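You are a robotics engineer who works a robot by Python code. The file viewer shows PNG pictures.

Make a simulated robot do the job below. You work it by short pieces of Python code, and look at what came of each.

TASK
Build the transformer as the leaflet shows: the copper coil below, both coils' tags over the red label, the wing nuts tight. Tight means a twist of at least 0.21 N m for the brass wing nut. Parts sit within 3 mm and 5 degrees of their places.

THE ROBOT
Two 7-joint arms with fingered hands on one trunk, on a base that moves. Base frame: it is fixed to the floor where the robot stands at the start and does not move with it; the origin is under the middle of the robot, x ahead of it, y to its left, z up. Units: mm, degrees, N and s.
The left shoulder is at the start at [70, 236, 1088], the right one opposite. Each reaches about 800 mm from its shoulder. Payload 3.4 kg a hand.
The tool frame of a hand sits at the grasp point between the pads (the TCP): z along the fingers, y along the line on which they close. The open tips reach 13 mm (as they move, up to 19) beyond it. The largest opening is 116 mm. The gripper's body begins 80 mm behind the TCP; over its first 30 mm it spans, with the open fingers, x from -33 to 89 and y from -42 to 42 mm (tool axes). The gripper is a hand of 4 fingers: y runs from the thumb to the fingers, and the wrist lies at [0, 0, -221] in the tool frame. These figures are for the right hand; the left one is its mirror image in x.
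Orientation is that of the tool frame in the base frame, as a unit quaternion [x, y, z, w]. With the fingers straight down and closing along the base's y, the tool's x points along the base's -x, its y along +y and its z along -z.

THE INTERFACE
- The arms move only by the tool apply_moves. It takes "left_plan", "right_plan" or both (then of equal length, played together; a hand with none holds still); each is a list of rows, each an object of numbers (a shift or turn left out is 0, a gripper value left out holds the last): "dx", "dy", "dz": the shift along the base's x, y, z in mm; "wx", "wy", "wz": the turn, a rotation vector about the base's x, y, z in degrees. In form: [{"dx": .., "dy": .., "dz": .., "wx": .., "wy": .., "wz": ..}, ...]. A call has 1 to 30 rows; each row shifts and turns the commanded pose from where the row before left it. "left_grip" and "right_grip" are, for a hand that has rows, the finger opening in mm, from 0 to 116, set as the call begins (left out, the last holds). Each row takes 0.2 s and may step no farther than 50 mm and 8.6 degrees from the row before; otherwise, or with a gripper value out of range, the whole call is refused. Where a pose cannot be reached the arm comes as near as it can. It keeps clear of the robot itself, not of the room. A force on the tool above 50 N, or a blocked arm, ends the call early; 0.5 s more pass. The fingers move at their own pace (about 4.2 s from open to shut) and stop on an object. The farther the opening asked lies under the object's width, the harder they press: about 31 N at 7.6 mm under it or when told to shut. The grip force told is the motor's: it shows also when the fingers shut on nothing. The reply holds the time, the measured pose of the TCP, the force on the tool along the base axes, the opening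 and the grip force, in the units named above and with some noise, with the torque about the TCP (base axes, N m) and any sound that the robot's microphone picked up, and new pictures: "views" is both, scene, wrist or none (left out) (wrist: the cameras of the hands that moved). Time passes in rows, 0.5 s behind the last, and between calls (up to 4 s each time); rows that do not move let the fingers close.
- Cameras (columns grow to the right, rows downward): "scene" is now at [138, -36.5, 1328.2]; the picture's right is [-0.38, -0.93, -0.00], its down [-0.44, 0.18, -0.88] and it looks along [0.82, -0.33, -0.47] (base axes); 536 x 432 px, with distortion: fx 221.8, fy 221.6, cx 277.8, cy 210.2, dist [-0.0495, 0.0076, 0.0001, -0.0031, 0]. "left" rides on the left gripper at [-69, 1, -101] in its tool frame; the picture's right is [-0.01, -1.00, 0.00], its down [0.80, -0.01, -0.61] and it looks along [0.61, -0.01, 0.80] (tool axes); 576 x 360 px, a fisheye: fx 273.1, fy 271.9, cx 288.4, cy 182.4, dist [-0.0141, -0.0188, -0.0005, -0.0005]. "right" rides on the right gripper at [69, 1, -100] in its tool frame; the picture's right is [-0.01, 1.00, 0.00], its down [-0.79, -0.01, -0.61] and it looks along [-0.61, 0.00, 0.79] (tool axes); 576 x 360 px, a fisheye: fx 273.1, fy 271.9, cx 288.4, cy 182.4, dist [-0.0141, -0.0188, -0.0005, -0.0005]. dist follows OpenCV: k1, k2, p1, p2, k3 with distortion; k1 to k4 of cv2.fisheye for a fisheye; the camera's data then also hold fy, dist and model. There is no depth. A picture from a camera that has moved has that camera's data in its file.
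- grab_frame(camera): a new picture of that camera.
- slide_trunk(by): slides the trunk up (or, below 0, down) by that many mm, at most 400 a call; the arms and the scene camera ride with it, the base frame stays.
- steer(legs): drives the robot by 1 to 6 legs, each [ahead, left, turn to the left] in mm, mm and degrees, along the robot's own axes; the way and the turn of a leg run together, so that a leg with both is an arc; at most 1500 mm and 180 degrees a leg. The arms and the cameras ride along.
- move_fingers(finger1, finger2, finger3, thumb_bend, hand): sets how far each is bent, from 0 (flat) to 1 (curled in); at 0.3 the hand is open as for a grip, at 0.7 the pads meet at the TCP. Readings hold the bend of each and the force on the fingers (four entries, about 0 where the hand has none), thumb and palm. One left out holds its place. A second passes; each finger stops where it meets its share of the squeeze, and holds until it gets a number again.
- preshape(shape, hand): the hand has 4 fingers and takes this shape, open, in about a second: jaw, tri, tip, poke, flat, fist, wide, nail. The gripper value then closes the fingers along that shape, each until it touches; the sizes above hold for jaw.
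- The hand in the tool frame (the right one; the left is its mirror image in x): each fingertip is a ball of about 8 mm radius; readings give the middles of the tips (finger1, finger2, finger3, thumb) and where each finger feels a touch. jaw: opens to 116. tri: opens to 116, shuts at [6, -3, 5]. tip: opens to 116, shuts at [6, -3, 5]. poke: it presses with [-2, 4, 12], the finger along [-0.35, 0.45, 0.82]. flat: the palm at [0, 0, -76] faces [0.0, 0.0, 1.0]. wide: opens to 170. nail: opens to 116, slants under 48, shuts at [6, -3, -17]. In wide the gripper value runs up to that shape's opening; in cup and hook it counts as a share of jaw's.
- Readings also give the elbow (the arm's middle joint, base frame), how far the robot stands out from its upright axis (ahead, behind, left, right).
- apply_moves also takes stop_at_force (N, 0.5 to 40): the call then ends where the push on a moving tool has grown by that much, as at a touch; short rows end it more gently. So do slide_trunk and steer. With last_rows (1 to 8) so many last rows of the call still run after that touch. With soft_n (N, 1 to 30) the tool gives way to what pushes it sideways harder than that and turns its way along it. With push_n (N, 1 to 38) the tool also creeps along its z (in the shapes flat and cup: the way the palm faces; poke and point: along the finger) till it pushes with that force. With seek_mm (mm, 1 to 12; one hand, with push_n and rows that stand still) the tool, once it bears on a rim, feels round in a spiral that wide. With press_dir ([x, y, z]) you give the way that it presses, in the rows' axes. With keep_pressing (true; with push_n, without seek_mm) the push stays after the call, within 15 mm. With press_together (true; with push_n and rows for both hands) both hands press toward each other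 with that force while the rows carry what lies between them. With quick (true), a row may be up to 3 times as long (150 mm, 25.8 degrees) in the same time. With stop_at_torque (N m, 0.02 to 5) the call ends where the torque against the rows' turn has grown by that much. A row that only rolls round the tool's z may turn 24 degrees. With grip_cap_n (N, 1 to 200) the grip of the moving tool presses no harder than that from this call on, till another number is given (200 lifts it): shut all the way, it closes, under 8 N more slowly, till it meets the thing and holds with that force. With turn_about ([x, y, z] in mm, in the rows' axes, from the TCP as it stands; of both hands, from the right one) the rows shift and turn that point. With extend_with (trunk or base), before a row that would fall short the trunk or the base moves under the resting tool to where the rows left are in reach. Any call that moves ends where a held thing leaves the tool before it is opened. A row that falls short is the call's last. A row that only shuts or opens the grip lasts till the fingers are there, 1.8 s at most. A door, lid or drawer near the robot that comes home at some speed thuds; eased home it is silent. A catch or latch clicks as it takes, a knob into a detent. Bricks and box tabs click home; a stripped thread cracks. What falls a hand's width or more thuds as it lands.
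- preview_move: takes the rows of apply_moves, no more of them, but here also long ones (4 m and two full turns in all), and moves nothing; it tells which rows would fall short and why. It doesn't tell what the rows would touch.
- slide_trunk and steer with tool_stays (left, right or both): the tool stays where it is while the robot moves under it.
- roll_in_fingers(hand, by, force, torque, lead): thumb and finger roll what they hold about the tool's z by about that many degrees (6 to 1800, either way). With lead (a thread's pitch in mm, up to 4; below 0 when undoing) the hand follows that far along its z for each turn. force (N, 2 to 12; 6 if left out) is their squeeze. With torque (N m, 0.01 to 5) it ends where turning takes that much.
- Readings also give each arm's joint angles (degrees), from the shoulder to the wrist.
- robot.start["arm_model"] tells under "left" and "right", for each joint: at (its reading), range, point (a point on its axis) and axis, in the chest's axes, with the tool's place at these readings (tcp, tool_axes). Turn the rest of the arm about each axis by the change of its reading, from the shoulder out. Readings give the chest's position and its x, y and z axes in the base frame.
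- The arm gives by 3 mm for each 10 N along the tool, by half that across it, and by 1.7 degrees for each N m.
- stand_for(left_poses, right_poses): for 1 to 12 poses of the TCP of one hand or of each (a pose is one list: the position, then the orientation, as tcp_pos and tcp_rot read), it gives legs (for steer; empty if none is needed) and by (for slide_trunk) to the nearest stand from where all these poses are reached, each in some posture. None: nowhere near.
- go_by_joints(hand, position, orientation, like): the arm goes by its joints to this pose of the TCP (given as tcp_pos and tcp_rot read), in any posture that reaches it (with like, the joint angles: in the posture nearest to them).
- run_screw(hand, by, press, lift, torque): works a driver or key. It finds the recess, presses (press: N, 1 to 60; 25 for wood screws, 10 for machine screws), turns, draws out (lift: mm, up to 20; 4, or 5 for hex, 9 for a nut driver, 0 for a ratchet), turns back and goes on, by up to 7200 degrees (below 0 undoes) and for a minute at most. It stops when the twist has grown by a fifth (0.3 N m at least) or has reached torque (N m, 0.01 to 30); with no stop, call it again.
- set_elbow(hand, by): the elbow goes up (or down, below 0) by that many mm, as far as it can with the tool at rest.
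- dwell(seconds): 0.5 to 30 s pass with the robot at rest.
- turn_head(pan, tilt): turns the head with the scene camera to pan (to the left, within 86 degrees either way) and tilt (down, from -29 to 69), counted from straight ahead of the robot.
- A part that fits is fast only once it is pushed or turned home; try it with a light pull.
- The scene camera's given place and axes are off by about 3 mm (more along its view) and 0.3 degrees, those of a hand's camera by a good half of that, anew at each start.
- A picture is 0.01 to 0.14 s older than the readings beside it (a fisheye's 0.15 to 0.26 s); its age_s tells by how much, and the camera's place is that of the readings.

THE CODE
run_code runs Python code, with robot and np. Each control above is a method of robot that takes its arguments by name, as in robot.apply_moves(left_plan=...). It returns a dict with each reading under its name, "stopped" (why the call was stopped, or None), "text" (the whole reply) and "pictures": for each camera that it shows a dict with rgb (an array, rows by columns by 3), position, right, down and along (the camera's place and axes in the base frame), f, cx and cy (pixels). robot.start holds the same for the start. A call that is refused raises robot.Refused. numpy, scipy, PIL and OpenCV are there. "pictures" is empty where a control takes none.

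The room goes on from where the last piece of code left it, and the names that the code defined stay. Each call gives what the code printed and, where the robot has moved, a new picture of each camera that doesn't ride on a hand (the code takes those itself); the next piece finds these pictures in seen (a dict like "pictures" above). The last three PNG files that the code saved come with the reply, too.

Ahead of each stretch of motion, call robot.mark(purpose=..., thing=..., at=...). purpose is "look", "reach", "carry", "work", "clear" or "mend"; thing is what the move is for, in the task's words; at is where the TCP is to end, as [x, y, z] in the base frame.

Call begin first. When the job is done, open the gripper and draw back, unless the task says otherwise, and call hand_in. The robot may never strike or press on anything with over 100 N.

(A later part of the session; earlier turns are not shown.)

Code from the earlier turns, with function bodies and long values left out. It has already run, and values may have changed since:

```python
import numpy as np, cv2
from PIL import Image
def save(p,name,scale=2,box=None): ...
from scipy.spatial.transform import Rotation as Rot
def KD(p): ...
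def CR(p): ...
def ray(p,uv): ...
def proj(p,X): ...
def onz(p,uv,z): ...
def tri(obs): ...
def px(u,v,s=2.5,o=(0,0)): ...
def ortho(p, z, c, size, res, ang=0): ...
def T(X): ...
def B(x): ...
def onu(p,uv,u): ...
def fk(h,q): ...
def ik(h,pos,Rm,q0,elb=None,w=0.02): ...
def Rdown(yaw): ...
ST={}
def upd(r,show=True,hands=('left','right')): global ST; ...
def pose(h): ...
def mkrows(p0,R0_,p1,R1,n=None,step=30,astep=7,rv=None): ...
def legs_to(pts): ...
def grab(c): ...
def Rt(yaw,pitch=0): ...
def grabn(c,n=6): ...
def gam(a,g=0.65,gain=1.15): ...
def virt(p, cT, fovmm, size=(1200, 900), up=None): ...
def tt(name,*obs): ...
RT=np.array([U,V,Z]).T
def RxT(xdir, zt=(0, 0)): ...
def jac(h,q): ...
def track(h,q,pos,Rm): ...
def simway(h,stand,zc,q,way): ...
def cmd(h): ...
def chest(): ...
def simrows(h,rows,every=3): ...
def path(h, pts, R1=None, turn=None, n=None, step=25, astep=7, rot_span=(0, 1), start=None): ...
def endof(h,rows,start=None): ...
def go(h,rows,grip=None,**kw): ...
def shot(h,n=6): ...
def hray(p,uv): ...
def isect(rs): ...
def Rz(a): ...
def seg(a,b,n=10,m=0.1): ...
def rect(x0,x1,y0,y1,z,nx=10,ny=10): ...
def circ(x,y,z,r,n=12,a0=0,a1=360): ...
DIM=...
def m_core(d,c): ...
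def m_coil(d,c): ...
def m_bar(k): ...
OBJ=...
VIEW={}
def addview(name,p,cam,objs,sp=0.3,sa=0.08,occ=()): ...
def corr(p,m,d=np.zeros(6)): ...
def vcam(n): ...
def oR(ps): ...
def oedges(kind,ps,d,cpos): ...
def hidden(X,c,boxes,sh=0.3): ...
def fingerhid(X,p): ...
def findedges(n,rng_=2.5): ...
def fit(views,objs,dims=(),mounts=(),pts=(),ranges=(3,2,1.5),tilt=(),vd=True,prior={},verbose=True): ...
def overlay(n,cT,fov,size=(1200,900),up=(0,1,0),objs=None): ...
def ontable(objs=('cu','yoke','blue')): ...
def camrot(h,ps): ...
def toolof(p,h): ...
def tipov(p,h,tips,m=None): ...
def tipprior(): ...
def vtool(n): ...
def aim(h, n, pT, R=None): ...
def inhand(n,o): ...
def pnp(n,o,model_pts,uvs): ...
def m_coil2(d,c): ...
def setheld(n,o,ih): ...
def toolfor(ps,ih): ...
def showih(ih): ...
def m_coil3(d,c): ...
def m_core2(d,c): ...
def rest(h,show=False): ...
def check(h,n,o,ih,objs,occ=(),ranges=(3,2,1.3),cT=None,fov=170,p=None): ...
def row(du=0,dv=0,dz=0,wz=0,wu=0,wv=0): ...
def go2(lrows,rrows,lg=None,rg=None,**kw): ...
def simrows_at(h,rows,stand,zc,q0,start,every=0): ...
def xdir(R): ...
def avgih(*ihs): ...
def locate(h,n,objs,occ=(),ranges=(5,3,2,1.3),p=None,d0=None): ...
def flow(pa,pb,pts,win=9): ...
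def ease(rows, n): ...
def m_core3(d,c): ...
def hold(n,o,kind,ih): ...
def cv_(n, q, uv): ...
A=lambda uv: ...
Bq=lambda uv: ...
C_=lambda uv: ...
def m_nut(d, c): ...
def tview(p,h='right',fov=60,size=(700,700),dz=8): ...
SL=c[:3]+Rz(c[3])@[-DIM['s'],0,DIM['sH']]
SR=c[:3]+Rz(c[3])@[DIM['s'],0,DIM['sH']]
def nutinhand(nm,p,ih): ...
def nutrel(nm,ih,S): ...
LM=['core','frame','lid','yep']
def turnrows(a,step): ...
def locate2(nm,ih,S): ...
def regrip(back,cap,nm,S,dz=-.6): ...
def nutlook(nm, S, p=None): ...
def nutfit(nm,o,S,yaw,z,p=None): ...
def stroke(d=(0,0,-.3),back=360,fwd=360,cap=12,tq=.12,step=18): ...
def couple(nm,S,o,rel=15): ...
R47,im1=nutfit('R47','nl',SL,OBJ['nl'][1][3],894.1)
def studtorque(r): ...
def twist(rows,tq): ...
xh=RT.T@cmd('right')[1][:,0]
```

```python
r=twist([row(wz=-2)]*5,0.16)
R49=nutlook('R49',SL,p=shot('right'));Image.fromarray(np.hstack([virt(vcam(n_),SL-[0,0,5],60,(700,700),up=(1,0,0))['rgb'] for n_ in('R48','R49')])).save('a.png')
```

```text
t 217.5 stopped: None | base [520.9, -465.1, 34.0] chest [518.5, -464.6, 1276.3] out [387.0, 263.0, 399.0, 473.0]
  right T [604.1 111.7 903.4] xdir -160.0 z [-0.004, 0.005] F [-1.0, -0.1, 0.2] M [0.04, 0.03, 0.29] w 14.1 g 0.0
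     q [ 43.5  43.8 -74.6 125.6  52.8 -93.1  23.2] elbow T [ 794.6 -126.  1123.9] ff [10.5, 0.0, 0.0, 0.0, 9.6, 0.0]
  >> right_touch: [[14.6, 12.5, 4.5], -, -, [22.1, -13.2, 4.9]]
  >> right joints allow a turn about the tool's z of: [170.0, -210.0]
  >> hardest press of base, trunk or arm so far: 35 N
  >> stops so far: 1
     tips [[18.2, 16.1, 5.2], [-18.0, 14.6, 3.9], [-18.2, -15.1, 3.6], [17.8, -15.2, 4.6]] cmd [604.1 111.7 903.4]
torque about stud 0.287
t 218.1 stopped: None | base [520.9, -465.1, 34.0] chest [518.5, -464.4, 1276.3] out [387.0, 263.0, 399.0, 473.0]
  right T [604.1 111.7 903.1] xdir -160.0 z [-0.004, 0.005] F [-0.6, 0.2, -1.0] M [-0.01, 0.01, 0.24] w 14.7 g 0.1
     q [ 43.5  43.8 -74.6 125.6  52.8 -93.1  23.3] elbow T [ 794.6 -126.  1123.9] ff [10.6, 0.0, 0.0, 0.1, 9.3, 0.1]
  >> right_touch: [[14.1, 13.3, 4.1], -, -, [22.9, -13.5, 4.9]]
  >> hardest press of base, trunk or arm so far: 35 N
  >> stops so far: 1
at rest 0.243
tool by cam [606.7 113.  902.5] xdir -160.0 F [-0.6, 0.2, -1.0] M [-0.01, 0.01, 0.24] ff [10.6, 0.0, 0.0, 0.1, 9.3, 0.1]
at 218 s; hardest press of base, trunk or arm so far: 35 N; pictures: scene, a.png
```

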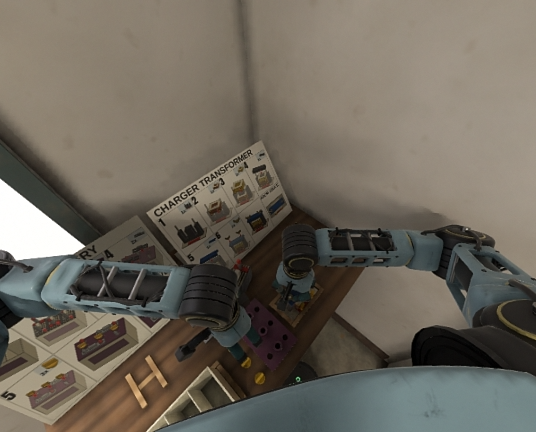

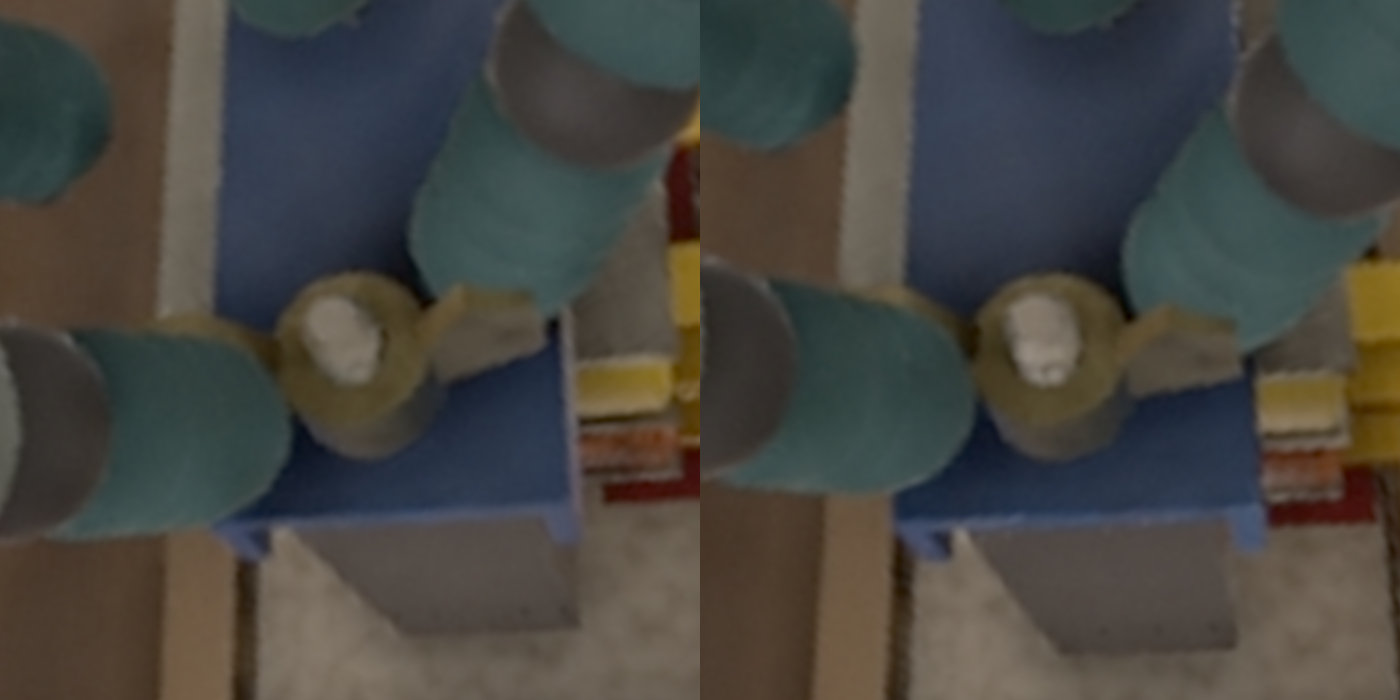

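```python
r=twist([row(wz=-2)]*4,0.16)
R50=nutlook('R50',SL,p=shot('right'))
n=OBJ['n2'][1];p=T(cmd('right')[0])
rows=ease(path('right',[[p[0],p[1],965],[720,190,960],[n[0]-15,n[1]-8,920],[n[0],n[1],838]],RxT(n[3]),n=40,rot_span=(0,.7)),19)
print(simrows('right',rows+[row(dz=-22)],3));print(robot.preview_move(right_plan=rows+[row(dz=-22)])['text'])
```

```text
t 219.6 stopped: None | base [520.9, -465.1, 34.0] chest [518.3, -464.4, 1276.3] out [387.0, 263.0, 400.0, 474.0]
  right T [607.4 109.  903.2] xdir -168.2 z [-0.003, 0.001] F [-2.5, 0.6, 0.9] M [0.0, -0.01, 0.32] w 13.0 g 0.0
     q [ 42.   44.1 -73.2 126.   52.4 -93.8  30.8] elbow T [ 794.5 -131.4 1121. ] ff [12.7, 0.1, 0.0, 0.0, 11.2, 0.0]
  >> right_touch: [[14.5, 14.3, 5.4], -, -, [22.8, -13.6, 5.5]]
  >> right joints allow a turn about the tool's z of: [170.0, -220.0]
  >> hardest press of base, trunk or arm so far: 35 N
  >> stops so far: 1
     tips [[19.4, 16.1, 5.4], [-18.0, 14.6, 3.9], [-18.2, -15.1, 3.6], [17.8, -15.2, 4.6]] cmd [607.4 109.  903.2]
torque about stud 0.322
t 220.2 stopped: None | base [520.9, -465.1, 34.0] chest [518.4, -464.3, 1276.3] out [387.0, 263.0, 400.0, 475.0]
  right T [607.4 109.  902.8] xdir -168.3 z [-0.003, 0.003] F [-1.8, 1.2, -0.2] M [0.05, -0.01, 0.25] w 15.0 g 0.0
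     q [ 41.9  44.1 -73.2 126.   52.3 -93.7  30.9] elbow T [ 794.8 -132.  1122.5] ff [12.3, 0.0, 0.0, 0.0, 10.2, 0.0]
  >> right_touch: [[13.4, 13.2, 5.0], -, -, [23.8, -13.7, 4.0]]
  >> hardest press of base, trunk or arm so far: 35 N
  >> stops so far: 1
at rest 0.265
tool by cam [607.3 110.3 902.4] xdir -168.2 F [-1.8, 1.2, -0.2] M [0.05, -0.01, 0.25] ff [12.3, 0.0, 0.0, 0.0, 10.2, 0.0]
   sim 0 [604. 109. 910.] [ 43.  44. -73. 127.  53. -94.  29.] err 0 elbow [ 794. -130. 1125.]
   sim 3 [633. 130. 941.] [ 50.  46. -71. 124.  61. -95.   6.] err 0 elbow [ 807. -121. 1149.]
   sim 6 [684. 166. 946.] [ 56.  46. -72. 113.  66. -92. -28.] err 0 elbow [ 814. -110. 1167.]
   sim 9 [735. 202. 935.] [ 60.  43. -73.  98.  68. -88. -63.] err 0 elbow [ 813.  -93. 1175.]
   sim 12 [783. 236. 912.] [ 63.  38. -76.  81.  69. -84. -97.] err 0 elbow [ 804.  -66. 1176.]
   sim 15 [823. 262. 872.] [  63.   29.  -76.   59.   69.  -78. -109.] err 0 elbow [ 781.  -31. 1167.]
   sim 18 [836. 270. 839.] [  62.   22.  -76.   45.   70.  -73. -115.] err 0 elbow [ 760.   -9. 1158.]
   sim 19 [836. 270. 817.] [  60.   19.  -77.   38.   70.  -70. -118.] err 0 elbow [ 747.    1. 1150.]
814.0817045582654
every row is in reach
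right fingertips at the last pose, as now bent (base frame): [[1109.0, -344.0, 811.0], [1115.0, -307.0, 812.0], [1145.0, -311.0, 812.0], [1140.0, -348.0, 812.0]]
at 220 s; hardest press of base, trunk or arm so far: 35 N; pictures: scene
```

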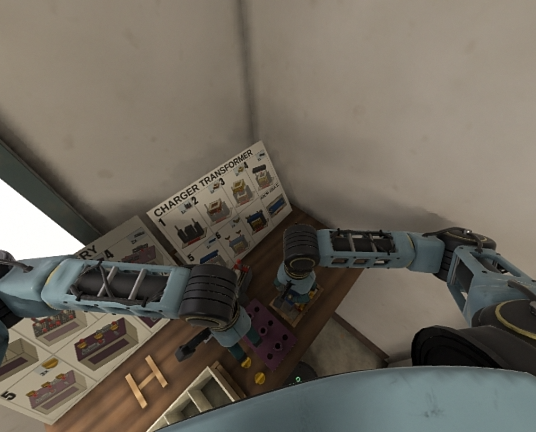

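```python
robot.mark(purpose="clear",thing="first wing nut",at=B([607,112,930]).tolist())
def letgo():
    xh=pose('right')[1][:,0]
    return go('right',[row(wz=6),row(wz=6,dz=4),row(wz=4,dz=12),row(wz=4,dz=12)],grip=21,turn_about=(19*xh).tolist())
r=letgo();assert r['stopped'] is None
R51=shot('right')
robot.mark(purpose="reach",thing="second wing nut",at=B([n[0],n[1],817]).tolist())
p=T(cmd('right')[0])
rows=ease(path('right',[[p[0]+30,p[1]+20,955],[740,200,950],[n[0]-12,n[1]-6,910],[n[0]-1,n[1],838]],RxT(n[3]),n=40,rot_span=(0,.7)),16)
assert simrows('right',rows,0)<835
r=go('right',rows);assert r['stopped'] is None
R52=locate('right','R52',['n2'],ranges=(7,4,2.5,1.3));showih(inhand('R52','n2'))
Image.fromarray(np.hstack([virt(R51,SL,70,(700,700),up=(0,1,0))['rgb'],overlay('R52',n[:3],70,(700,700))])).save('a.png')
```

```text
t 221.5 stopped: None | base [520.9, -465.1, 34.0] chest [518.9, -464.5, 1276.3] out [387.0, 263.0, 399.0, 473.0]
  right T [604.5 116.5 931.9] xdir -148.4 z [-0.008, 0.003] F [1.0, 0.3, 0.4] M [0.01, 0.0, -0.01] w 21.9 g 0.0
     q [ 47.1  43.7 -73.4 127.9  57.4 -96.1  13.6] elbow T [ 799.3 -120.3 1135. ] ff [0.0, 0.0, 0.0, 0.0, 0.0, 0.0]
  >> right joints allow a turn about the tool's z of: [170.0, -190.0]
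  >> hardest press of base, trunk or arm so far: 35 N
  >> stops so far: 1
     tips [[19.5, 16.9, 3.5], [-18.9, 18.9, 3.6], [-18.8, -18.8, 3.4], [18.9, -18.0, 3.8]] cmd [604.5 116.5 931.9]
   sim 15 [836. 268. 838.] [  61.   23.  -77.   47.   70.  -73. -115.] err 0 elbow [ 763.  -13. 1157.]
t 225.2 stopped: None | base [520.9, -465.1, 34.0] chest [520.9, -464.8, 1276.3] out [644.0, 263.0, 399.0, 386.0]
  right T [839.4 269.9 835.5] xdir -74.6 z [-0.005, 0.004] F [0.7, -0.4, 1.1] M [0.02, 0.02, -0.01] w 22.0 g 0.0
     q [  60.7   22.7  -74.6   46.4   68.1  -73.7 -115.1] elbow T [ 763.   -11.2 1157.2] ff [0.1, 0.0, 0.0, 0.0, 0.0, 0.0]
  >> right joints allow a turn about the tool's z of: [290.0, -50.0]
  >> hardest press of base, trunk or arm so far: 35 N
  >> stops so far: 1
     tips [[19.2, 18.9, 5.6], [-18.9, 18.9, 3.6], [-18.8, -18.8, 3.4], [18.9, -18.0, 3.8]] cmd [839.3 270.9 838. ]
    R52 n2 65 med px 0.13; d [-0.01, -1.16, -0.49, 0.07, 0.02, -0.0]
tool by cam [839.5 270.9 836.1] xdir -74.44 read [839.5 269.9 835.4]
in hand [0.25, -0.79, 27.25] z [-0.12, 0.13] yaw 0.06
at 226 s; hardest press of base, trunk or arm so far: 35 N; pictures: scene, a.png
```

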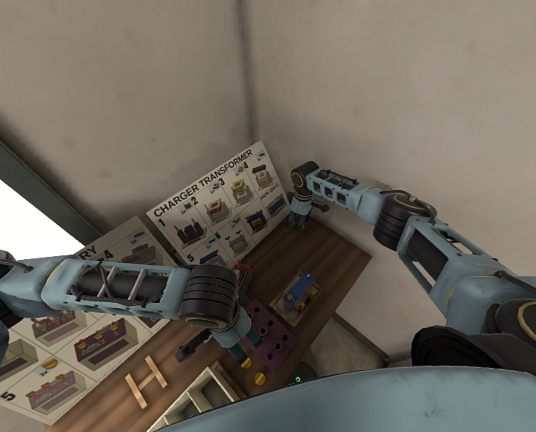

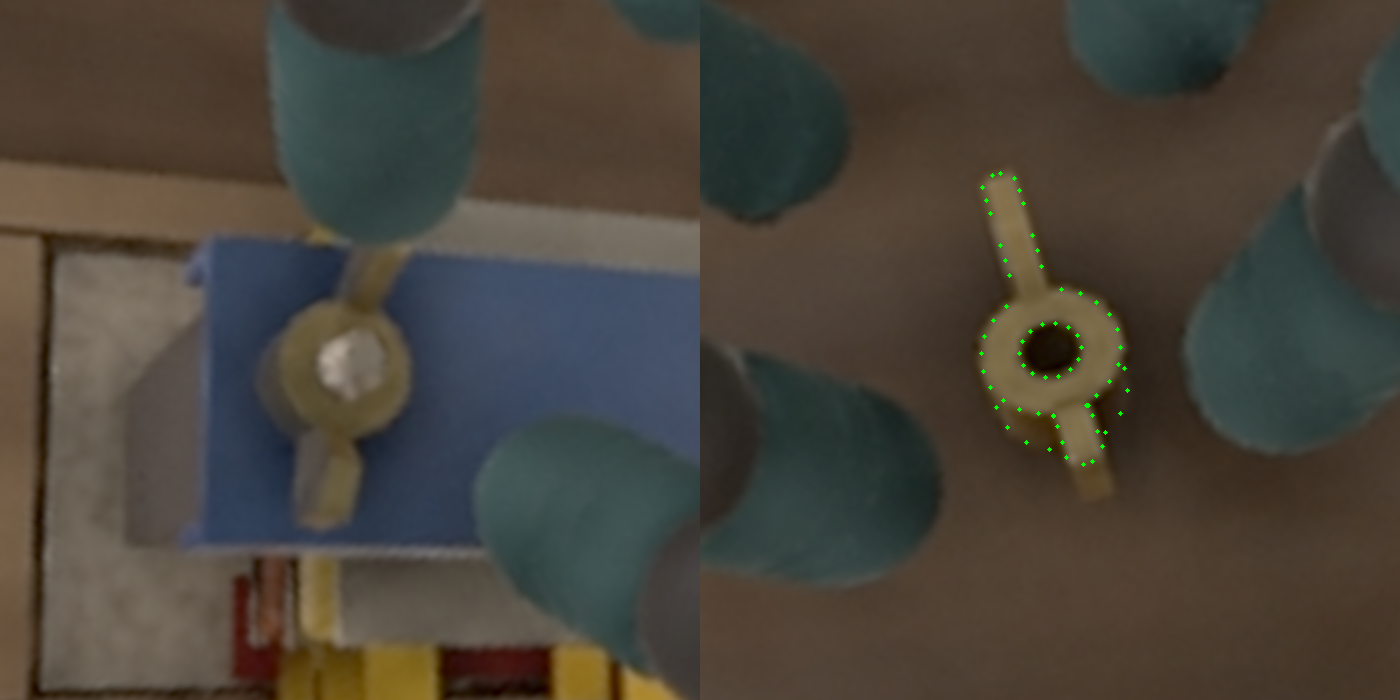

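```python
pT,R=aim('right','R52',[n[0],n[1],816.3],RxT(n[3]))
r=go('right',path('right',[pT],R,n=4),stop_at_force=4);assert r['stopped'] is None
R53=locate('right','R53',['n2'],d0=VIEW['R52']['d']);I0=inhand('R53','n2');showih(I0)
d=np.r_[n[:2],816.3]-T(vtool('R53')[0]);assert np.abs(d).max()<2.5
if np.abs(d[:2]).max()<.6:d[:]=0
r=go('right',[row(*d)],grip=0,grip_cap_n=6)
assert min(r['right_finger forces'][i] for i in(0,1,2,4))>2
robot.mark(purpose="carry",thing="second wing nut",at=B(SR+[0,0,6]).tolist())
r=go('right',[row(dz=2),row(dz=3),row(dz=4)]);assert r['stopped'] is None
R54=shot('right');IHN=nutinhand('R54',R54,(np.array([-.3,0,I0[0][2]]),I0[1]))
Image.fromarray(tview(R54)).save('a.png')
fit(['R48','R49','R50'],['core'],ranges=(3,2,1.3))
```

```text
t 227.1 stopped: None | base [520.9, -465.1, 34.0] chest [520.8, -464.8, 1276.3] out [643.0, 263.0, 399.0, 373.0]
  right T [839.4 269.3 816.5] xdir -74.7 z [0.001, 0.006] F [-0.3, 0.6, -0.7] M [0.02, 0.01, 0.01] w 22.0 g 0.1
     q [  59.3   20.3  -74.6   41.4   67.5  -70.7 -117. ] elbow T [ 754.9   -6.4 1146.2] ff [0.0, 0.0, 0.1, 0.0, 0.0, 0.0]
  >> right joints allow a turn about the tool's z of: [290.0, -50.0]
  >> hardest press of base, trunk or arm so far: 35 N
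  >> stops so far: 1
     tips [[19.2, 18.9, 5.6], [-18.9, 18.9, 3.6], [-18.8, -18.8, 3.4], [18.9, -18.0, 3.8]] cmd [840.1 270.9 818.2]
    R53 n2 67 med px 0.16; d [0.68, -0.4, 0.07, 0.01, -0.06, 0.05]
tool by cam [840.5 270.5 815.5] xdir -74.70 read [839.4 269.6 816.7]
in hand [-0.36, 0.1, 6.71] z [-0.36, -0.23] yaw -0.2
t 229.5 stopped: None | base [520.9, -465.1, 34.0] chest [520.8, -464.8, 1276.3] out [637.0, 263.0, 399.0, 373.0]
  right T [839.3 269.6 816.6] xdir -74.7 z [0.002, 0.008] F [0.1, 0.3, -1.0] M [0.0, -0.02, 0.02] w 0.0 g 5.7
     q [  59.3   20.2  -74.6   41.4   67.5  -70.7 -117. ] elbow T [ 754.9   -6.4 1146.2] ff [3.4, 5.5, 5.4, 0.0, 4.0, 0.0]
  >> right_touch: [[15.0, -0.8, 4.0], [-18.4, 2.8, 4.1], [-18.0, 0.1, 4.1], [13.7, -3.5, 4.0]]
  >> right joints allow a turn about the tool's z of: [290.0, -50.0]
  >> hardest press of base, trunk or arm so far: 35 N
  >> stops so far: 1
     tips [[19.2, 5.0, 3.8], [-19.1, 7.9, 3.9], [-18.7, -5.8, 4.1], [19.4, -5.6, 4.0]] cmd [840.1 270.9 818.2]
t 230.5 stopped: None | base [520.9, -465.1, 34.0] chest [520.8, -464.9, 1276.3] out [637.0, 263.0, 399.0, 380.0]
  right T [841.4 269.2 824.9] xdir -74.7 z [0.002, 0.008] F [0.2, -0.1, -0.1] M [-0.01, 0.01, 0.01] w 0.4 g 5.9
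     q [  59.7   21.5  -74.4   44.    67.3  -71.9 -115.9] elbow T [ 759.4  -10.5 1148.5] ff [3.4, 5.4, 5.3, 0.0, 4.5, 0.0]
  >> right_touch: [[13.9, -0.6, 3.7], [-17.2, 3.1, 4.0], [-17.9, -0.2, 4.8], [14.3, -2.8, 4.1]]
  >> right joints allow a turn about the tool's z of: [290.0, -50.0]
  >> hardest press of base, trunk or arm so far: 35 N
  >> stops so far: 1
     tips [[19.2, 5.0, 3.8], [-19.3, 8.6, 4.3], [-18.7, -5.8, 4.1], [19.4, -5.6, 4.0]] cmd [840.1 270.9 827.2]
in hand [-1.53, -0.01, 6.64] z [-1.37, 0.54] yaw -3.82
    R48 core 39 med px 0.20;    R48 frame 43 med px 0.08;    R48 lid 31 med px 0.11;    R48 yep 31 med px 0.30; d [1.16, -0.3, 0.45, -0.07, -0.04, 0.01]
    R49 core 58 med px 0.23;    R49 frame 46 med px 0.14;    R49 lid 26 med px 0.10;    R49 yep 21 med px 0.42; d [1.23, -0.59, -0.85, 0.03, -0.01, 0.11]
    R50 core 60 med px 0.26;    R50 frame 43 med px 0.11;    R50 lid 24 med px 0.07;    R50 yep 19 med px 0.20; d [0.92, -0.57, 0.0, -0.04, 0.03, -0.02]
core [628.24, 106.92, 868.17, -0.03, 0.0, 0.0] +- [0.13, 0.11, 0.28, 0.1]
at 231 s; hardest press of base, trunk or arm so far: 35 N; pictures: scene, a.png
```

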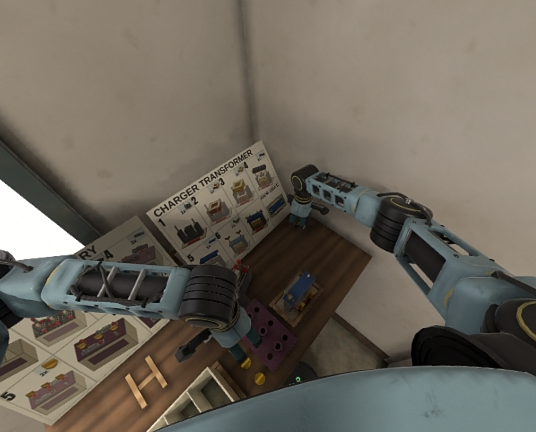

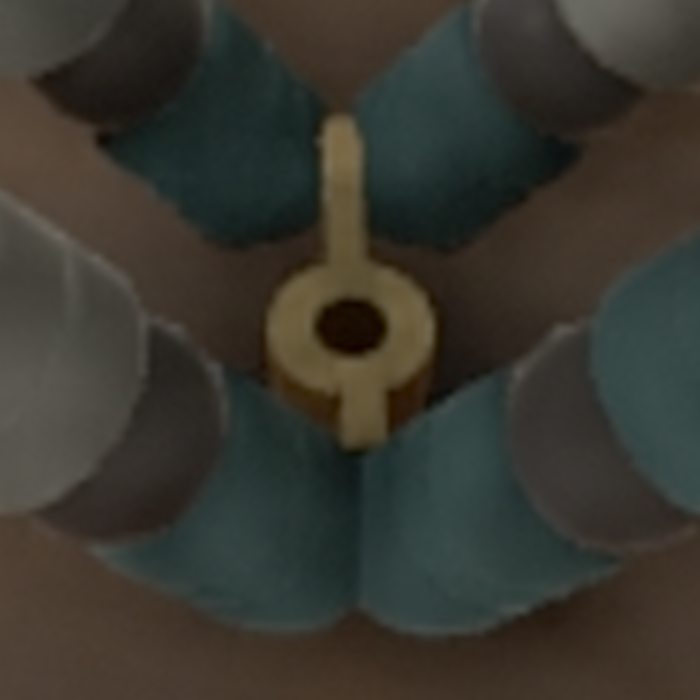

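```python
c=OBJ['core'][1];SL=c[:3]+Rz(c[3])@[-DIM['s'],0,DIM['sH']];SR=c[:3]+Rz(c[3])@[DIM['s'],0,DIM['sH']];print(SL,SR)
pT,R=toolfor(np.r_[SR+[0,0,4+DIM['nH']],19,0,0],(IHN[0],np.diag([1,-1,-1.])));p=T(cmd('right')[0]);print(pT)
rows=ease(path('right',[[p[0]-12,p[1]-10,920],[740,170,975],[pT[0],pT[1],970],[pT[0],pT[1],945],pT],R,n=40,rot_span=(.2,.95)),21)
assert simrows('right',rows,3)<840
r=go('right',rows);assert r['stopped'] is None
OBJ['nl'][1][2:4]=[894.5,82];OC=['cup','yp','bp','nl']
R55=locate('right','R55',LM,OC);IH2=nutinhand('R55',R55,IHN);e=nutrel('R55',IH2,SR)
Image.fromarray(overlay('R55',SR-[10,0,0],150,(1300,1000),objs=['core','frame','lid','yep','bp','nh'])).save('a.png')
```

```text
[588.3 106.9 900.1] [668.2 106.9 900.1]
[669.6 107.4 919.2]
   sim 0 [838. 268. 831.] [  60.   22.  -74.   46.   67.  -73. -115.] err 0 elbow [ 762.  -13. 1151.]
   sim 3 [826. 257. 869.] [  61.   30.  -74.   62.   67.  -78. -108.] err 0 elbow [ 786.  -40. 1161.]
   sim 6 [801. 232. 906.] [  61.   39.  -74.   80.   69.  -83. -113.] err 0 elbow [ 807.  -72. 1173.]
   sim 9 [770. 201. 932.] [  62.   46.  -75.   95.   70.  -85. -125.] err 0 elbow [ 821. -100. 1184.]
   sim 12 [735. 168. 949.] [  62.   51.  -76.  108.   71.  -87. -137.] err 0 elbow [ 829. -124. 1193.]
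   sim 15 [699. 133. 955.] [  62.   55.  -78.  120.   71.  -87. -149.] err 0 elbow [ 833. -142. 1198.]
   sim 18 [669. 106. 933.] [  60.   57.  -83.  126.   66.  -85. -162.] err 0 elbow [ 832. -151. 1192.]
   sim 20 [668. 105. 919.] [  58.   56.  -84.  125.   64.  -83. -162.] err 0 elbow [ 830. -151. 1187.]
t 235.3 stopped: None | base [520.9, -465.1, 34.0] chest [520.5, -465.7, 1276.6] out [435.0, 263.0, 399.0, 510.0]
  right T [671.1 107.2 919.7] xdir 18.6 z [-0.011, 0.0] F [0.7, -0.2, 0.3] M [0.02, -0.02, -0.02] w 0.5 g 6.3
     q [  60.1   56.   -85.4  124.9   65.1  -82.6 -161.7] elbow T [ 831.3 -149.8 1190.9] ff [3.1, 6.0, 5.8, 0.1, 3.8, 0.0]
  >> right_touch: [[14.6, -0.3, 4.2], [-18.2, 2.4, 4.1], [-18.3, -1.6, 4.3], [13.9, -2.8, 4.1]]
  >> right joints allow a turn about the tool's z of: [360.0, -10.0]
  >> hardest press of base, trunk or arm so far: 35 N
  >> stops so far: 1
     tips [[19.2, 5.0, 3.8], [-19.7, 8.4, 3.8], [-18.7, -5.8, 4.1], [19.6, -6.9, 4.0]] cmd [669.6 107.4 919.2]
    R55 core 32 med px 0.23;    R55 frame 40 med px 0.14;    R55 lid 14 med px 0.37;    R55 yep 8 med px 0.30; d [-0.64, -0.4, 0.08, -0.0, -0.03, -0.03]
tool by cam [669.6 106.3 918.7] xdir 18.87 read [670.9 107.2 919.4]
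in hand [-1.61, -0.36, 6.6] z [-0.42, 1.46] yaw -3.39
nut bottom rel stud tip [-0.41, -0.51, 3.49] tilt [1.6 0.8]
at 236 s; hardest press of base, trunk or arm so far: 35 N; pictures: scene, a.png
```

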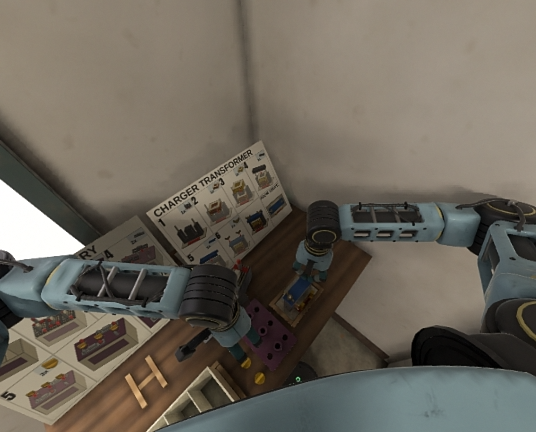

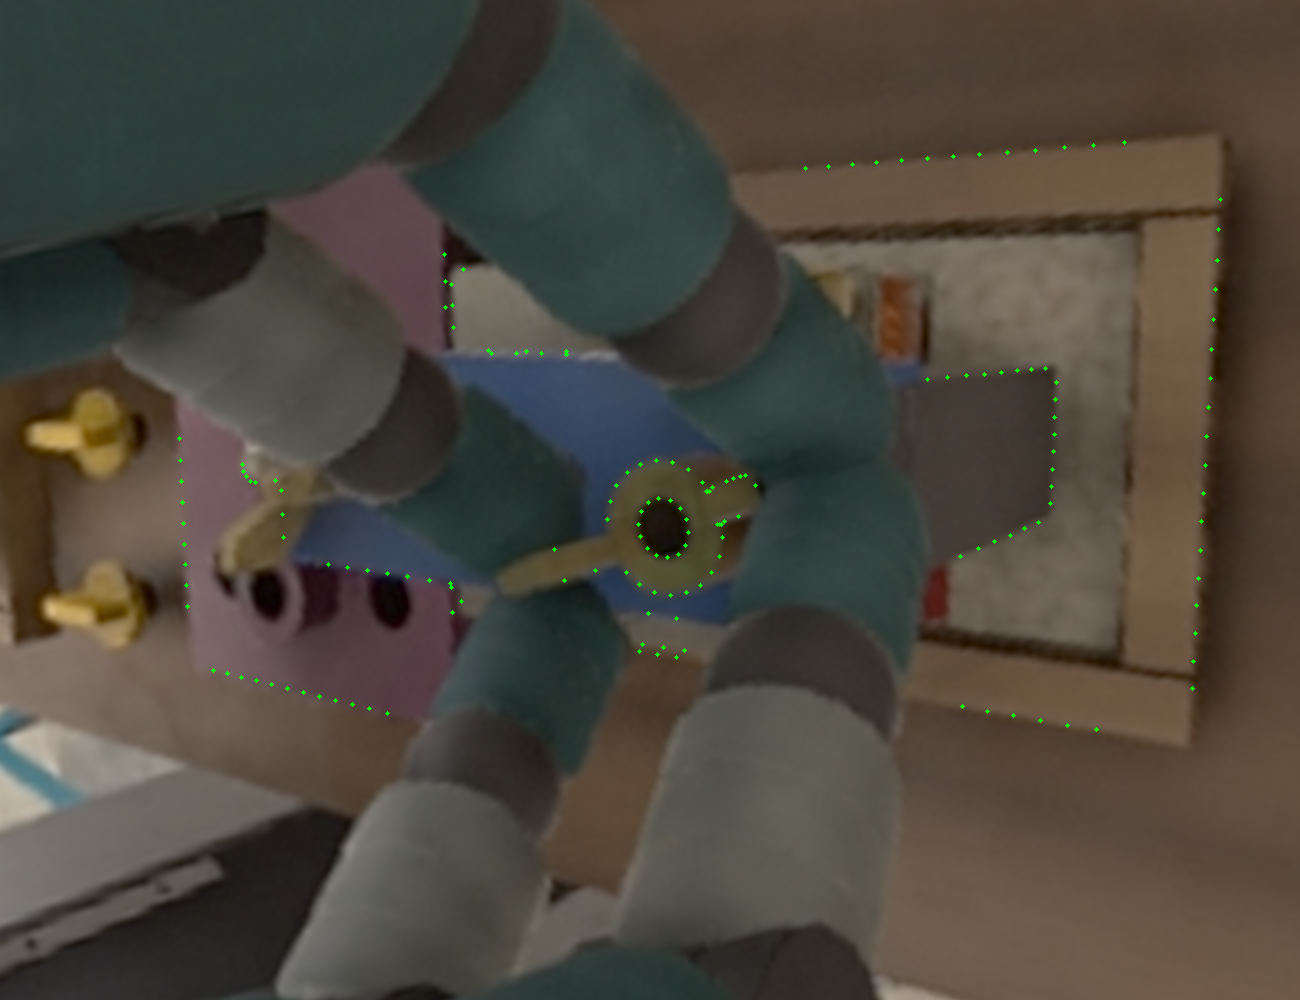

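```python
r=go('right',[row(.2,.27,-1,wv=-.3)]*2+[row(dz=-.7)]*5+[row(dz=-1.2)]*5+[row(dz=-.6)]*7,stop_at_force=2.5)
R56=locate('right','R56',LM,OC);IH2=nutinhand('R56',R56,IHN);e=nutrel('R56',IH2,SR);print(ST['right_force'],ST['right_finger forces'])
Image.fromarray(tview(R56)).save('a.png')
```

```text
t 239.6 stopped: stopped in row 17 (right hand): the force on the tool changed by as much as was asked; the commanded pose now lies on the row's line, as far along as the tool got | base [520.9, -465.1, 34.0] chest [520.5, -465.5, 1276.6] out [434.0, 263.0, 399.0, 507.0]
  right T [668.8 107.9 906.5] xdir 18.6 z [-0.002, -0.001] F [0.2, 1.4, -1.8] M [-0.02, -0.02, -0.01] w 1.3 g 5.6
     q [  58.9   55.   -86.6  123.6   62.7  -81.6 -161.4] elbow T [ 830.6 -147.4 1185.6] ff [2.6, 5.9, 6.0, 0.0, 3.4, 0.0]
  >> right_touch: [[14.2, -0.1, 3.9], [-18.4, 1.1, 4.0], [-17.9, -0.3, 3.5], [14.3, -3.0, 2.5]]
  >> right joints allow a turn about the tool's z of: [360.0, -10.0]
  >> hardest press of base, trunk or arm so far: 35 N
  >> stops so far: 1
  >> stopped in row 17 (right hand): the force on the tool changed by as much as was asked; the commanded pose now lies on the row's line, as far along as the tool got
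     tips [[19.2, 5.0, 3.8], [-19.7, 8.4, 3.8], [-19.8, -6.6, 3.6], [19.2, -6.0, 3.0]] cmd [668.8 107.9 906.5]
    R56 core 42 med px 0.29;    R56 frame 39 med px 0.14;    R56 lid 16 med px 0.20;    R56 yep 7 med px 0.25; d [0.81, -1.67, 0.29, 0.12, 0.04, -0.02]
tool by cam [669.7 107.  905.5] xdir 18.90 read [668.8 108.  906.5]
in hand [-1.67, -0.33, 6.61] z [-0.12, 1.25] yaw -2.94
nut bottom rel stud tip [-0.2, 0.06, -9.74] tilt [1.3 0.3]
[-0.1, 0.6, -1.1] [2.7, 5.9, 6.0, 0.1, 3.4, 0.1]
at 240 s; hardest press of base, trunk or arm so far: 35 N; pictures: scene, a.png
```

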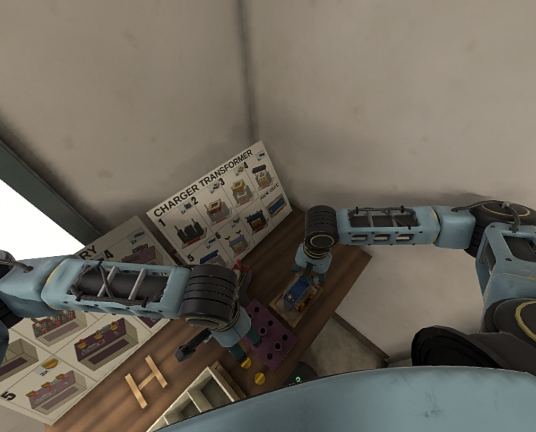

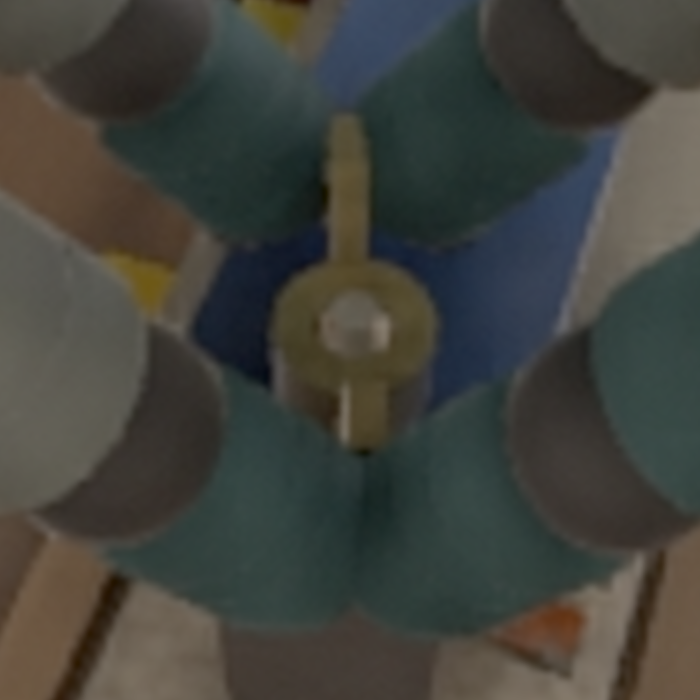

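```python
robot.mark(purpose="work",thing="second wing nut",at=B(SR+[0,0,2]).tolist())
ta=pose('right')[1]@np.r_[IH2[0][:2],0]
r=go('right',[row(dz=-.4,wz=-9)]+[row(dz=-.055,wz=-18)]*19+[row(wz=-9)],turn_about=ta.tolist(),quick=True,stop_at_torque=.12)
assert r['stopped'] is None
xh=RT.T@ta
r=go('right',[row(xh[0],xh[1],0)],grip=26)
R57,im1=nutfit('R57','nr',SR,22,897.8,p=shot('right'))
r=go('right',turnrows(360,23.9));assert r['stopped'] is None
R58,im2=nutfit('R58','nr',SR,OBJ['nr'][1][3],897.8)
Image.fromarray(np.hstack([im1,im2])).save('a.png')
```

```text
t 244.9 stopped: None | base [520.9, -465.2, 34.0] chest [519.2, -466.0, 1274.3] out [434.0, 263.0, 399.0, 438.0]
  right T [671.2 107.2 903.5] xdir 18.5 z [0.0, 0.004] F [1.5, 0.4, 4.1] M [0.0, 0.06, 0.01] w 0.3 g 6.3
     q [   8.4   31.2  -30.7  123.7   33.3 -110.5  172.9] elbow T [ 712.2 -188.4 1041.8] ff [3.6, 6.5, 4.9, 0.0, 6.6, 0.0]
  >> right_touch: [[17.4, -2.1, 3.5], [-17.5, 2.9, 4.0], [-18.2, -0.2, 4.2], [15.1, -3.4, 4.0]]
  >> right joints allow a turn about the tool's z of: [10.0, -360.0]
  >> hardest press of base, trunk or arm so far: 35 N
  >> stops so far: 1
     tips [[18.5, 3.2, 4.1], [-18.9, 9.9, 3.8], [-18.9, -6.4, 4.0], [18.6, -6.5, 3.8]] cmd [671.2 107.2 903.5]
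t 245.6 stopped: None | base [520.9, -465.1, 34.0] chest [519.0, -466.1, 1274.2] out [432.0, 263.0, 399.0, 437.0]
  right T [667.9 107.9 904.4] xdir 18.7 z [0.004, 0.006] F [0.5, 0.8, -0.1] M [0.0, -0.01, 0.0] w 24.0 g 0.0
     q [   8.3   31.   -31.2  123.9   32.8 -110.6  173.1] elbow T [ 709.6 -185.7 1041.6] ff [0.1, 0.1, 0.0, 0.0, 0.0, 0.0]
  >> right joints allow a turn about the tool's z of: [10.0, -360.0]
  >> hardest press of base, trunk or arm so far: 35 N
  >> stops so far: 1
     tips [[19.1, 19.5, 5.8], [-19.0, 19.1, 5.0], [-19.4, -20.5, 4.8], [18.7, -20.6, 4.7]] cmd [669.5 107.  903.5]
tool by cam [668.8 106.5 903.4] xdir 18.6 F [0.5, 0.8, -0.1] M [0.0, -0.01, 0.0] ff [0.1, 0.1, 0.0, 0.0, 0.0, 0.0]
nut [668.2, 106.8, 898.26, 27.01] bottom z 889.76
t 249.5 stopped: None | base [520.9, -465.1, 34.0] chest [520.5, -465.5, 1276.3] out [432.0, 263.0, 399.0, 506.0]
  right T [668.7 107.3 903.1] xdir 18.8 z [0.007, 0.005] F [-0.5, 0.3, 0.7] M [0.0, 0.0, 0.03] w 26.2 g 0.0
     q [  56.3   54.6  -84.5  123.7   61.   -82.6 -161.4] elbow T [ 825.8 -149.6 1177.8] ff [0.1, 0.0, 0.0, 0.1, 0.0, 0.1]
  >> right joints allow a turn about the tool's z of: [360.0, -10.0]
  >> hardest press of base, trunk or arm so far: 35 N
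  >> stops so far: 1
     tips [[19.8, 21.0, 5.3], [-19.0, 21.0, 4.5], [-18.7, -20.6, 4.0], [18.9, -22.1, 5.0]] cmd [669.5 107.  903.5]
tool by cam [668.1 106.6 902.3] xdir 18.9 F [0.0, -0.4, 0.0] M [-0.01, -0.03, 0.02] ff [0.0, 0.0, 0.0, 0.0, 0.0, 0.0]
nut [668.23, 106.8, 897.84, 26.91] bottom z 889.34
at 250 s; hardest press of base, trunk or arm so far: 35 N; pictures: scene, a.png
```

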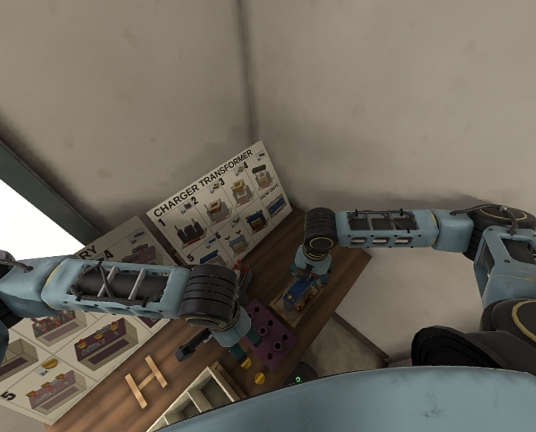

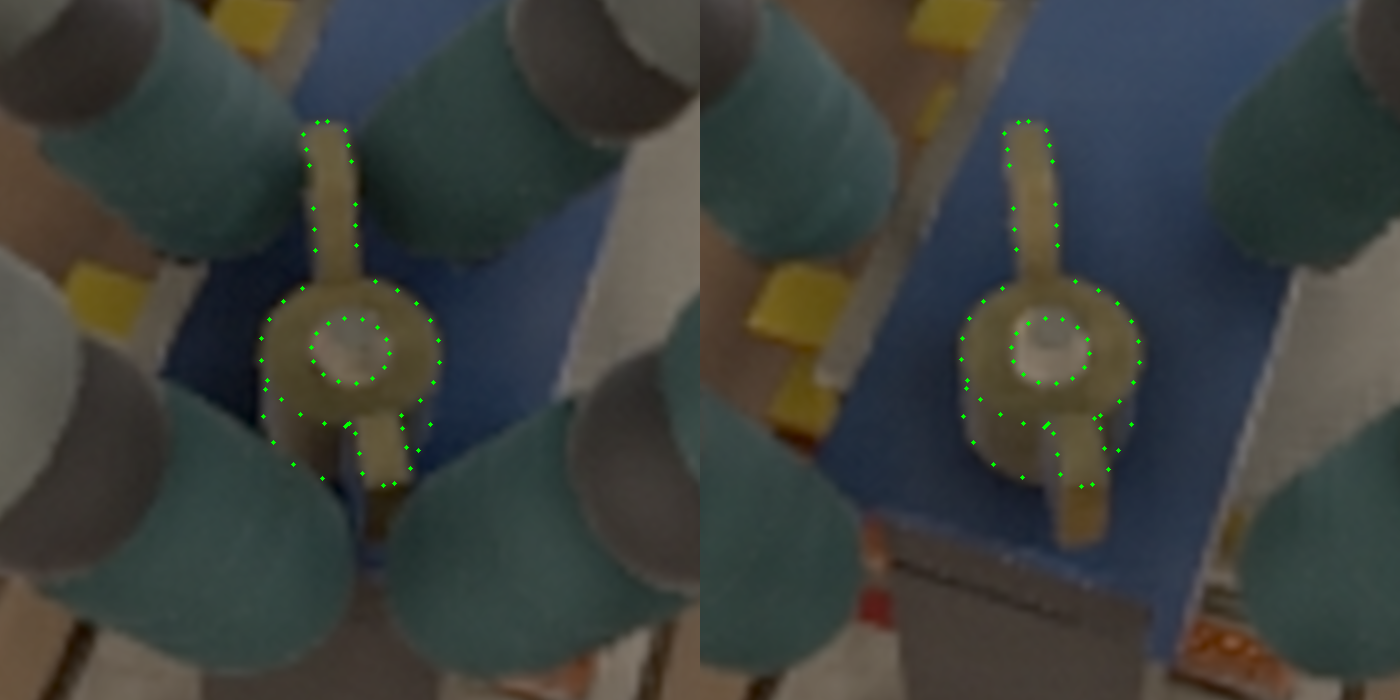

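```python
print(cmd('right'), pose('right'))
```

```text
(array([ 906.3, -411.5,  903.5]), array([[ 1. , -0.1,  0. ],
       [-0.1, -1. ,  0. ],
       [ 0. , -0. , -1. ]])) (array([ 905.7, -411. ,  903.1]), array([[ 1. , -0.1,  0. ],
       [-0.1, -1. ,  0. ],
       [ 0. , -0. , -1. ]]))
at 250 s; hardest press of base, trunk or arm so far: 35 N; pictures: none, as the robot has not moved
```

```python
robot.mark(purpose="work",thing="second wing nut",at=B(np.array([668.2,106.9,902.0])).tolist())
r=go('right',[row(wz=6)],grip=0,grip_cap_n=6)
print(r['right_finger forces'],r['right_force'],r['right_torque'])
assert min(r['right_finger forces'][i] for i in(1,4))>1
r=go('right',turnrows(-180,18)+[row(dz=-.3)]+turnrows(-180,18),stop_at_torque=.12)
print(r['text'])
```

```text
t 250.7 stopped: None | base [520.9, -465.1, 34.0] chest [520.6, -465.5, 1276.3] out [437.0, 263.0, 399.0, 507.0]
  right T [668.9 107.1 903.6] xdir 24.8 z [0.003, 0.003] F [0.0, 0.7, -0.6] M [0.0, 0.0, -0.01] w 9.9 g 0.1
     q [  56.8   54.7  -85.   123.7   61.3  -82.3 -167.4] elbow T [ 827.5 -148.9 1180.1] ff [0.0, 0.0, 0.0, 0.0, 0.0, 0.0]
  >> right joints allow a turn about the tool's z of: [360.0, 0.0]
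  >> hardest press of base, trunk or arm so far: 35 N
  >> stops so far: 1
     tips [[19.2, 12.7, 4.5], [-19.7, 12.4, 5.6], [-18.5, -14.7, 4.3], [19.2, -13.3, 4.5]] cmd [669.5 107.  903.5]
[0.0, 0.0, 0.0, 0.0, 0.0, 0.0] [0.0, 0.7, -0.6] [0.0, 0.0, -0.01]
Traceback (most recent call last):
  File "code88", line 4, in <module>
    assert min(r['right_finger forces'][i] for i in(1,4))>1
           ^^^^^^^^^^^^^^^^^^^^^^^^^^^^^^^^^^^^^^^^^^^^^^^^
AssertionError
at 251 s; hardest press of base, trunk or arm so far: 35 N; pictures: scene
```

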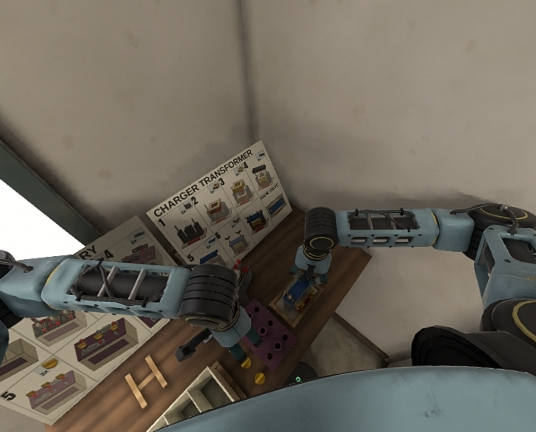

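```python
r=go('right',[row()])
print(r['right_finger forces'],r['right_force'],r['right_torque'])
assert min(r['right_finger forces'][i] for i in(1,4))>1
r=go('right',turnrows(-180,18)+[row(dz=-.3)]+turnrows(-180,18),stop_at_torque=.12)
print(r['text'])
```

```text
t 251.8 stopped: None | base [520.9, -465.1, 34.0] chest [520.8, -465.4, 1276.3] out [438.0, 263.0, 399.0, 507.0]
  right T [669.2 107.4 903.5] xdir 24.8 z [0.003, 0.003] F [-0.1, -0.1, 0.1] M [0.01, 0.0, 0.04] w 0.0 g 6.1
     q [  56.8   54.7  -85.   123.7   61.3  -82.3 -167.4] elbow T [ 827.5 -148.9 1180.1] ff [5.2, 5.4, 4.6, 0.0, 6.4, 0.0]
  >> right_touch: [[15.6, 2.0, 4.7], [-16.7, 0.8, 5.3], [-16.9, -1.8, 3.9], [16.0, -1.4, 5.0]]
  >> right joints allow a turn about the tool's z of: [360.0, 0.0]
  >> hardest press of base, trunk or arm so far: 35 N
  >> stops so far: 1
     tips [[19.3, 6.8, 5.1], [-18.5, 5.7, 5.6], [-18.7, -8.1, 4.3], [19.3, -6.3, 4.6]] cmd [669.5 107.  903.5]
[5.2, 5.4, 4.6, 0.0, 6.4, 0.0] [-0.1, -0.1, 0.1] [0.01, 0.0, 0.04]
t 256.6 stopped: None | base [520.9, -465.2, 34.0] chest [521.0, -465.7, 1276.3] out [438.0, 263.0, 399.0, 443.0]
  right T [669.1 107.4 902.6] xdir 24.8 z [0.005, 0.002] F [2.2, -1.5, -0.4] M [-0.03, -0.03, 0.03] w 0.0 g 6.2
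     q [   9.3   32.2  -32.6  123.6   33.8 -109.7  168.1] elbow T [ 715.4 -186.  1042.4] ff [5.7, 6.0, 4.6, 0.0, 6.7, 0.0]
  >> right_touch: [[16.0, 0.3, 4.0], [-16.5, 0.4, 5.2], [-17.2, -1.9, 4.1], [16.5, -2.0, 5.3]]
  >> right joints allow a turn about the tool's z of: [10.0, -360.0]
  >> hardest press of base, trunk or arm so far: 35 N
  >> stops so far: 1
     tips [[19.1, 7.9, 3.8], [-18.5, 5.7, 5.6], [-18.7, -8.1, 4.3], [19.3, -6.3, 4.6]] cmd [669.5 107.  903.2]
clock: 256.6
left_tcp_pos: [702.7, -294.6, 965.6]
left_tcp_rot: [0.971, -0.238, 0.001, 0.0]
left_force: [0.6, 0.3, -0.3]
left_torque: [-0.01, -0.01, 0.01]
left_gripper_width: 84.2
left_grasp_force: 0.1
left_shape: jaw
left_bend: [0.41, 0.41, 0.41, 0.41]
left_finger forces: [0.1, 0.1, 0.0, 0.0, 0.1, 0.1]
left_fingertips: [[-18.7, 50.0, 3.8], [18.5, 50.4, 3.9], [19.6, -50.5, 4.7], [-19.3, -49.6, 4.5]]
left_joint angles: [74.6, 27.5, -98.5, 134.4, 69.1, -88.6, -43.3]
left_elbow: [590.1, -9.5, 1207.7]
right_tcp_pos: [906.0, -411.0, 902.6]
right_tcp_rot: [1.0, 0.013, 0.003, 0.0]
right_force: [2.2, -1.5, -0.4]
right_torque: [-0.03, -0.03, 0.03]
right_gripper_width: 0.0
right_grasp_force: 6.2
right_shape: tri
right_bend: [0.71, 0.71, 0.7, 0.7]
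right_finger forces: [5.7, 6.0, 4.6, 0.0, 6.7, 0.0]
right_fingertips: [[19.1, 7.9, 3.8], [-18.5, 5.7, 5.6], [-18.7, -8.1, 4.3], [19.3, -6.3, 4.6]]
right_touch: [[16.0, 0.3, 4.0], [-16.5, 0.4, 5.2], [-17.2, -1.9, 4.1], [16.5, -2.0, 5.3]]
right_joint angles: [9.3, 32.2, -32.6, 123.6, 33.8, -109.7, 168.1]
right_elbow: [832.5, -698.8, 1042.4]
right joints allow a turn about the tool's z of: [10.0, -360.0]
trunk travel left (down, up): [-783.0, 157.0]
robot x, y, heading: [520.9, -465.2, 34.0]
stands out: [438.0, 263.0, 399.0, 443.0]
chest position: [521.0, -465.7, 1276.3]
chest axes: [[0.8294, 0.5586, -0.0025], [-0.5586, 0.8294, 0.0008], [0.0025, 0.0007, 1.0]]
head pan, tilt: [-15.0, 50.0]
hardest press of base, trunk or arm so far: 35 N
stops so far: 1
at 257 s; hardest press of base, trunk or arm so far: 35 N; pictures: scene
```

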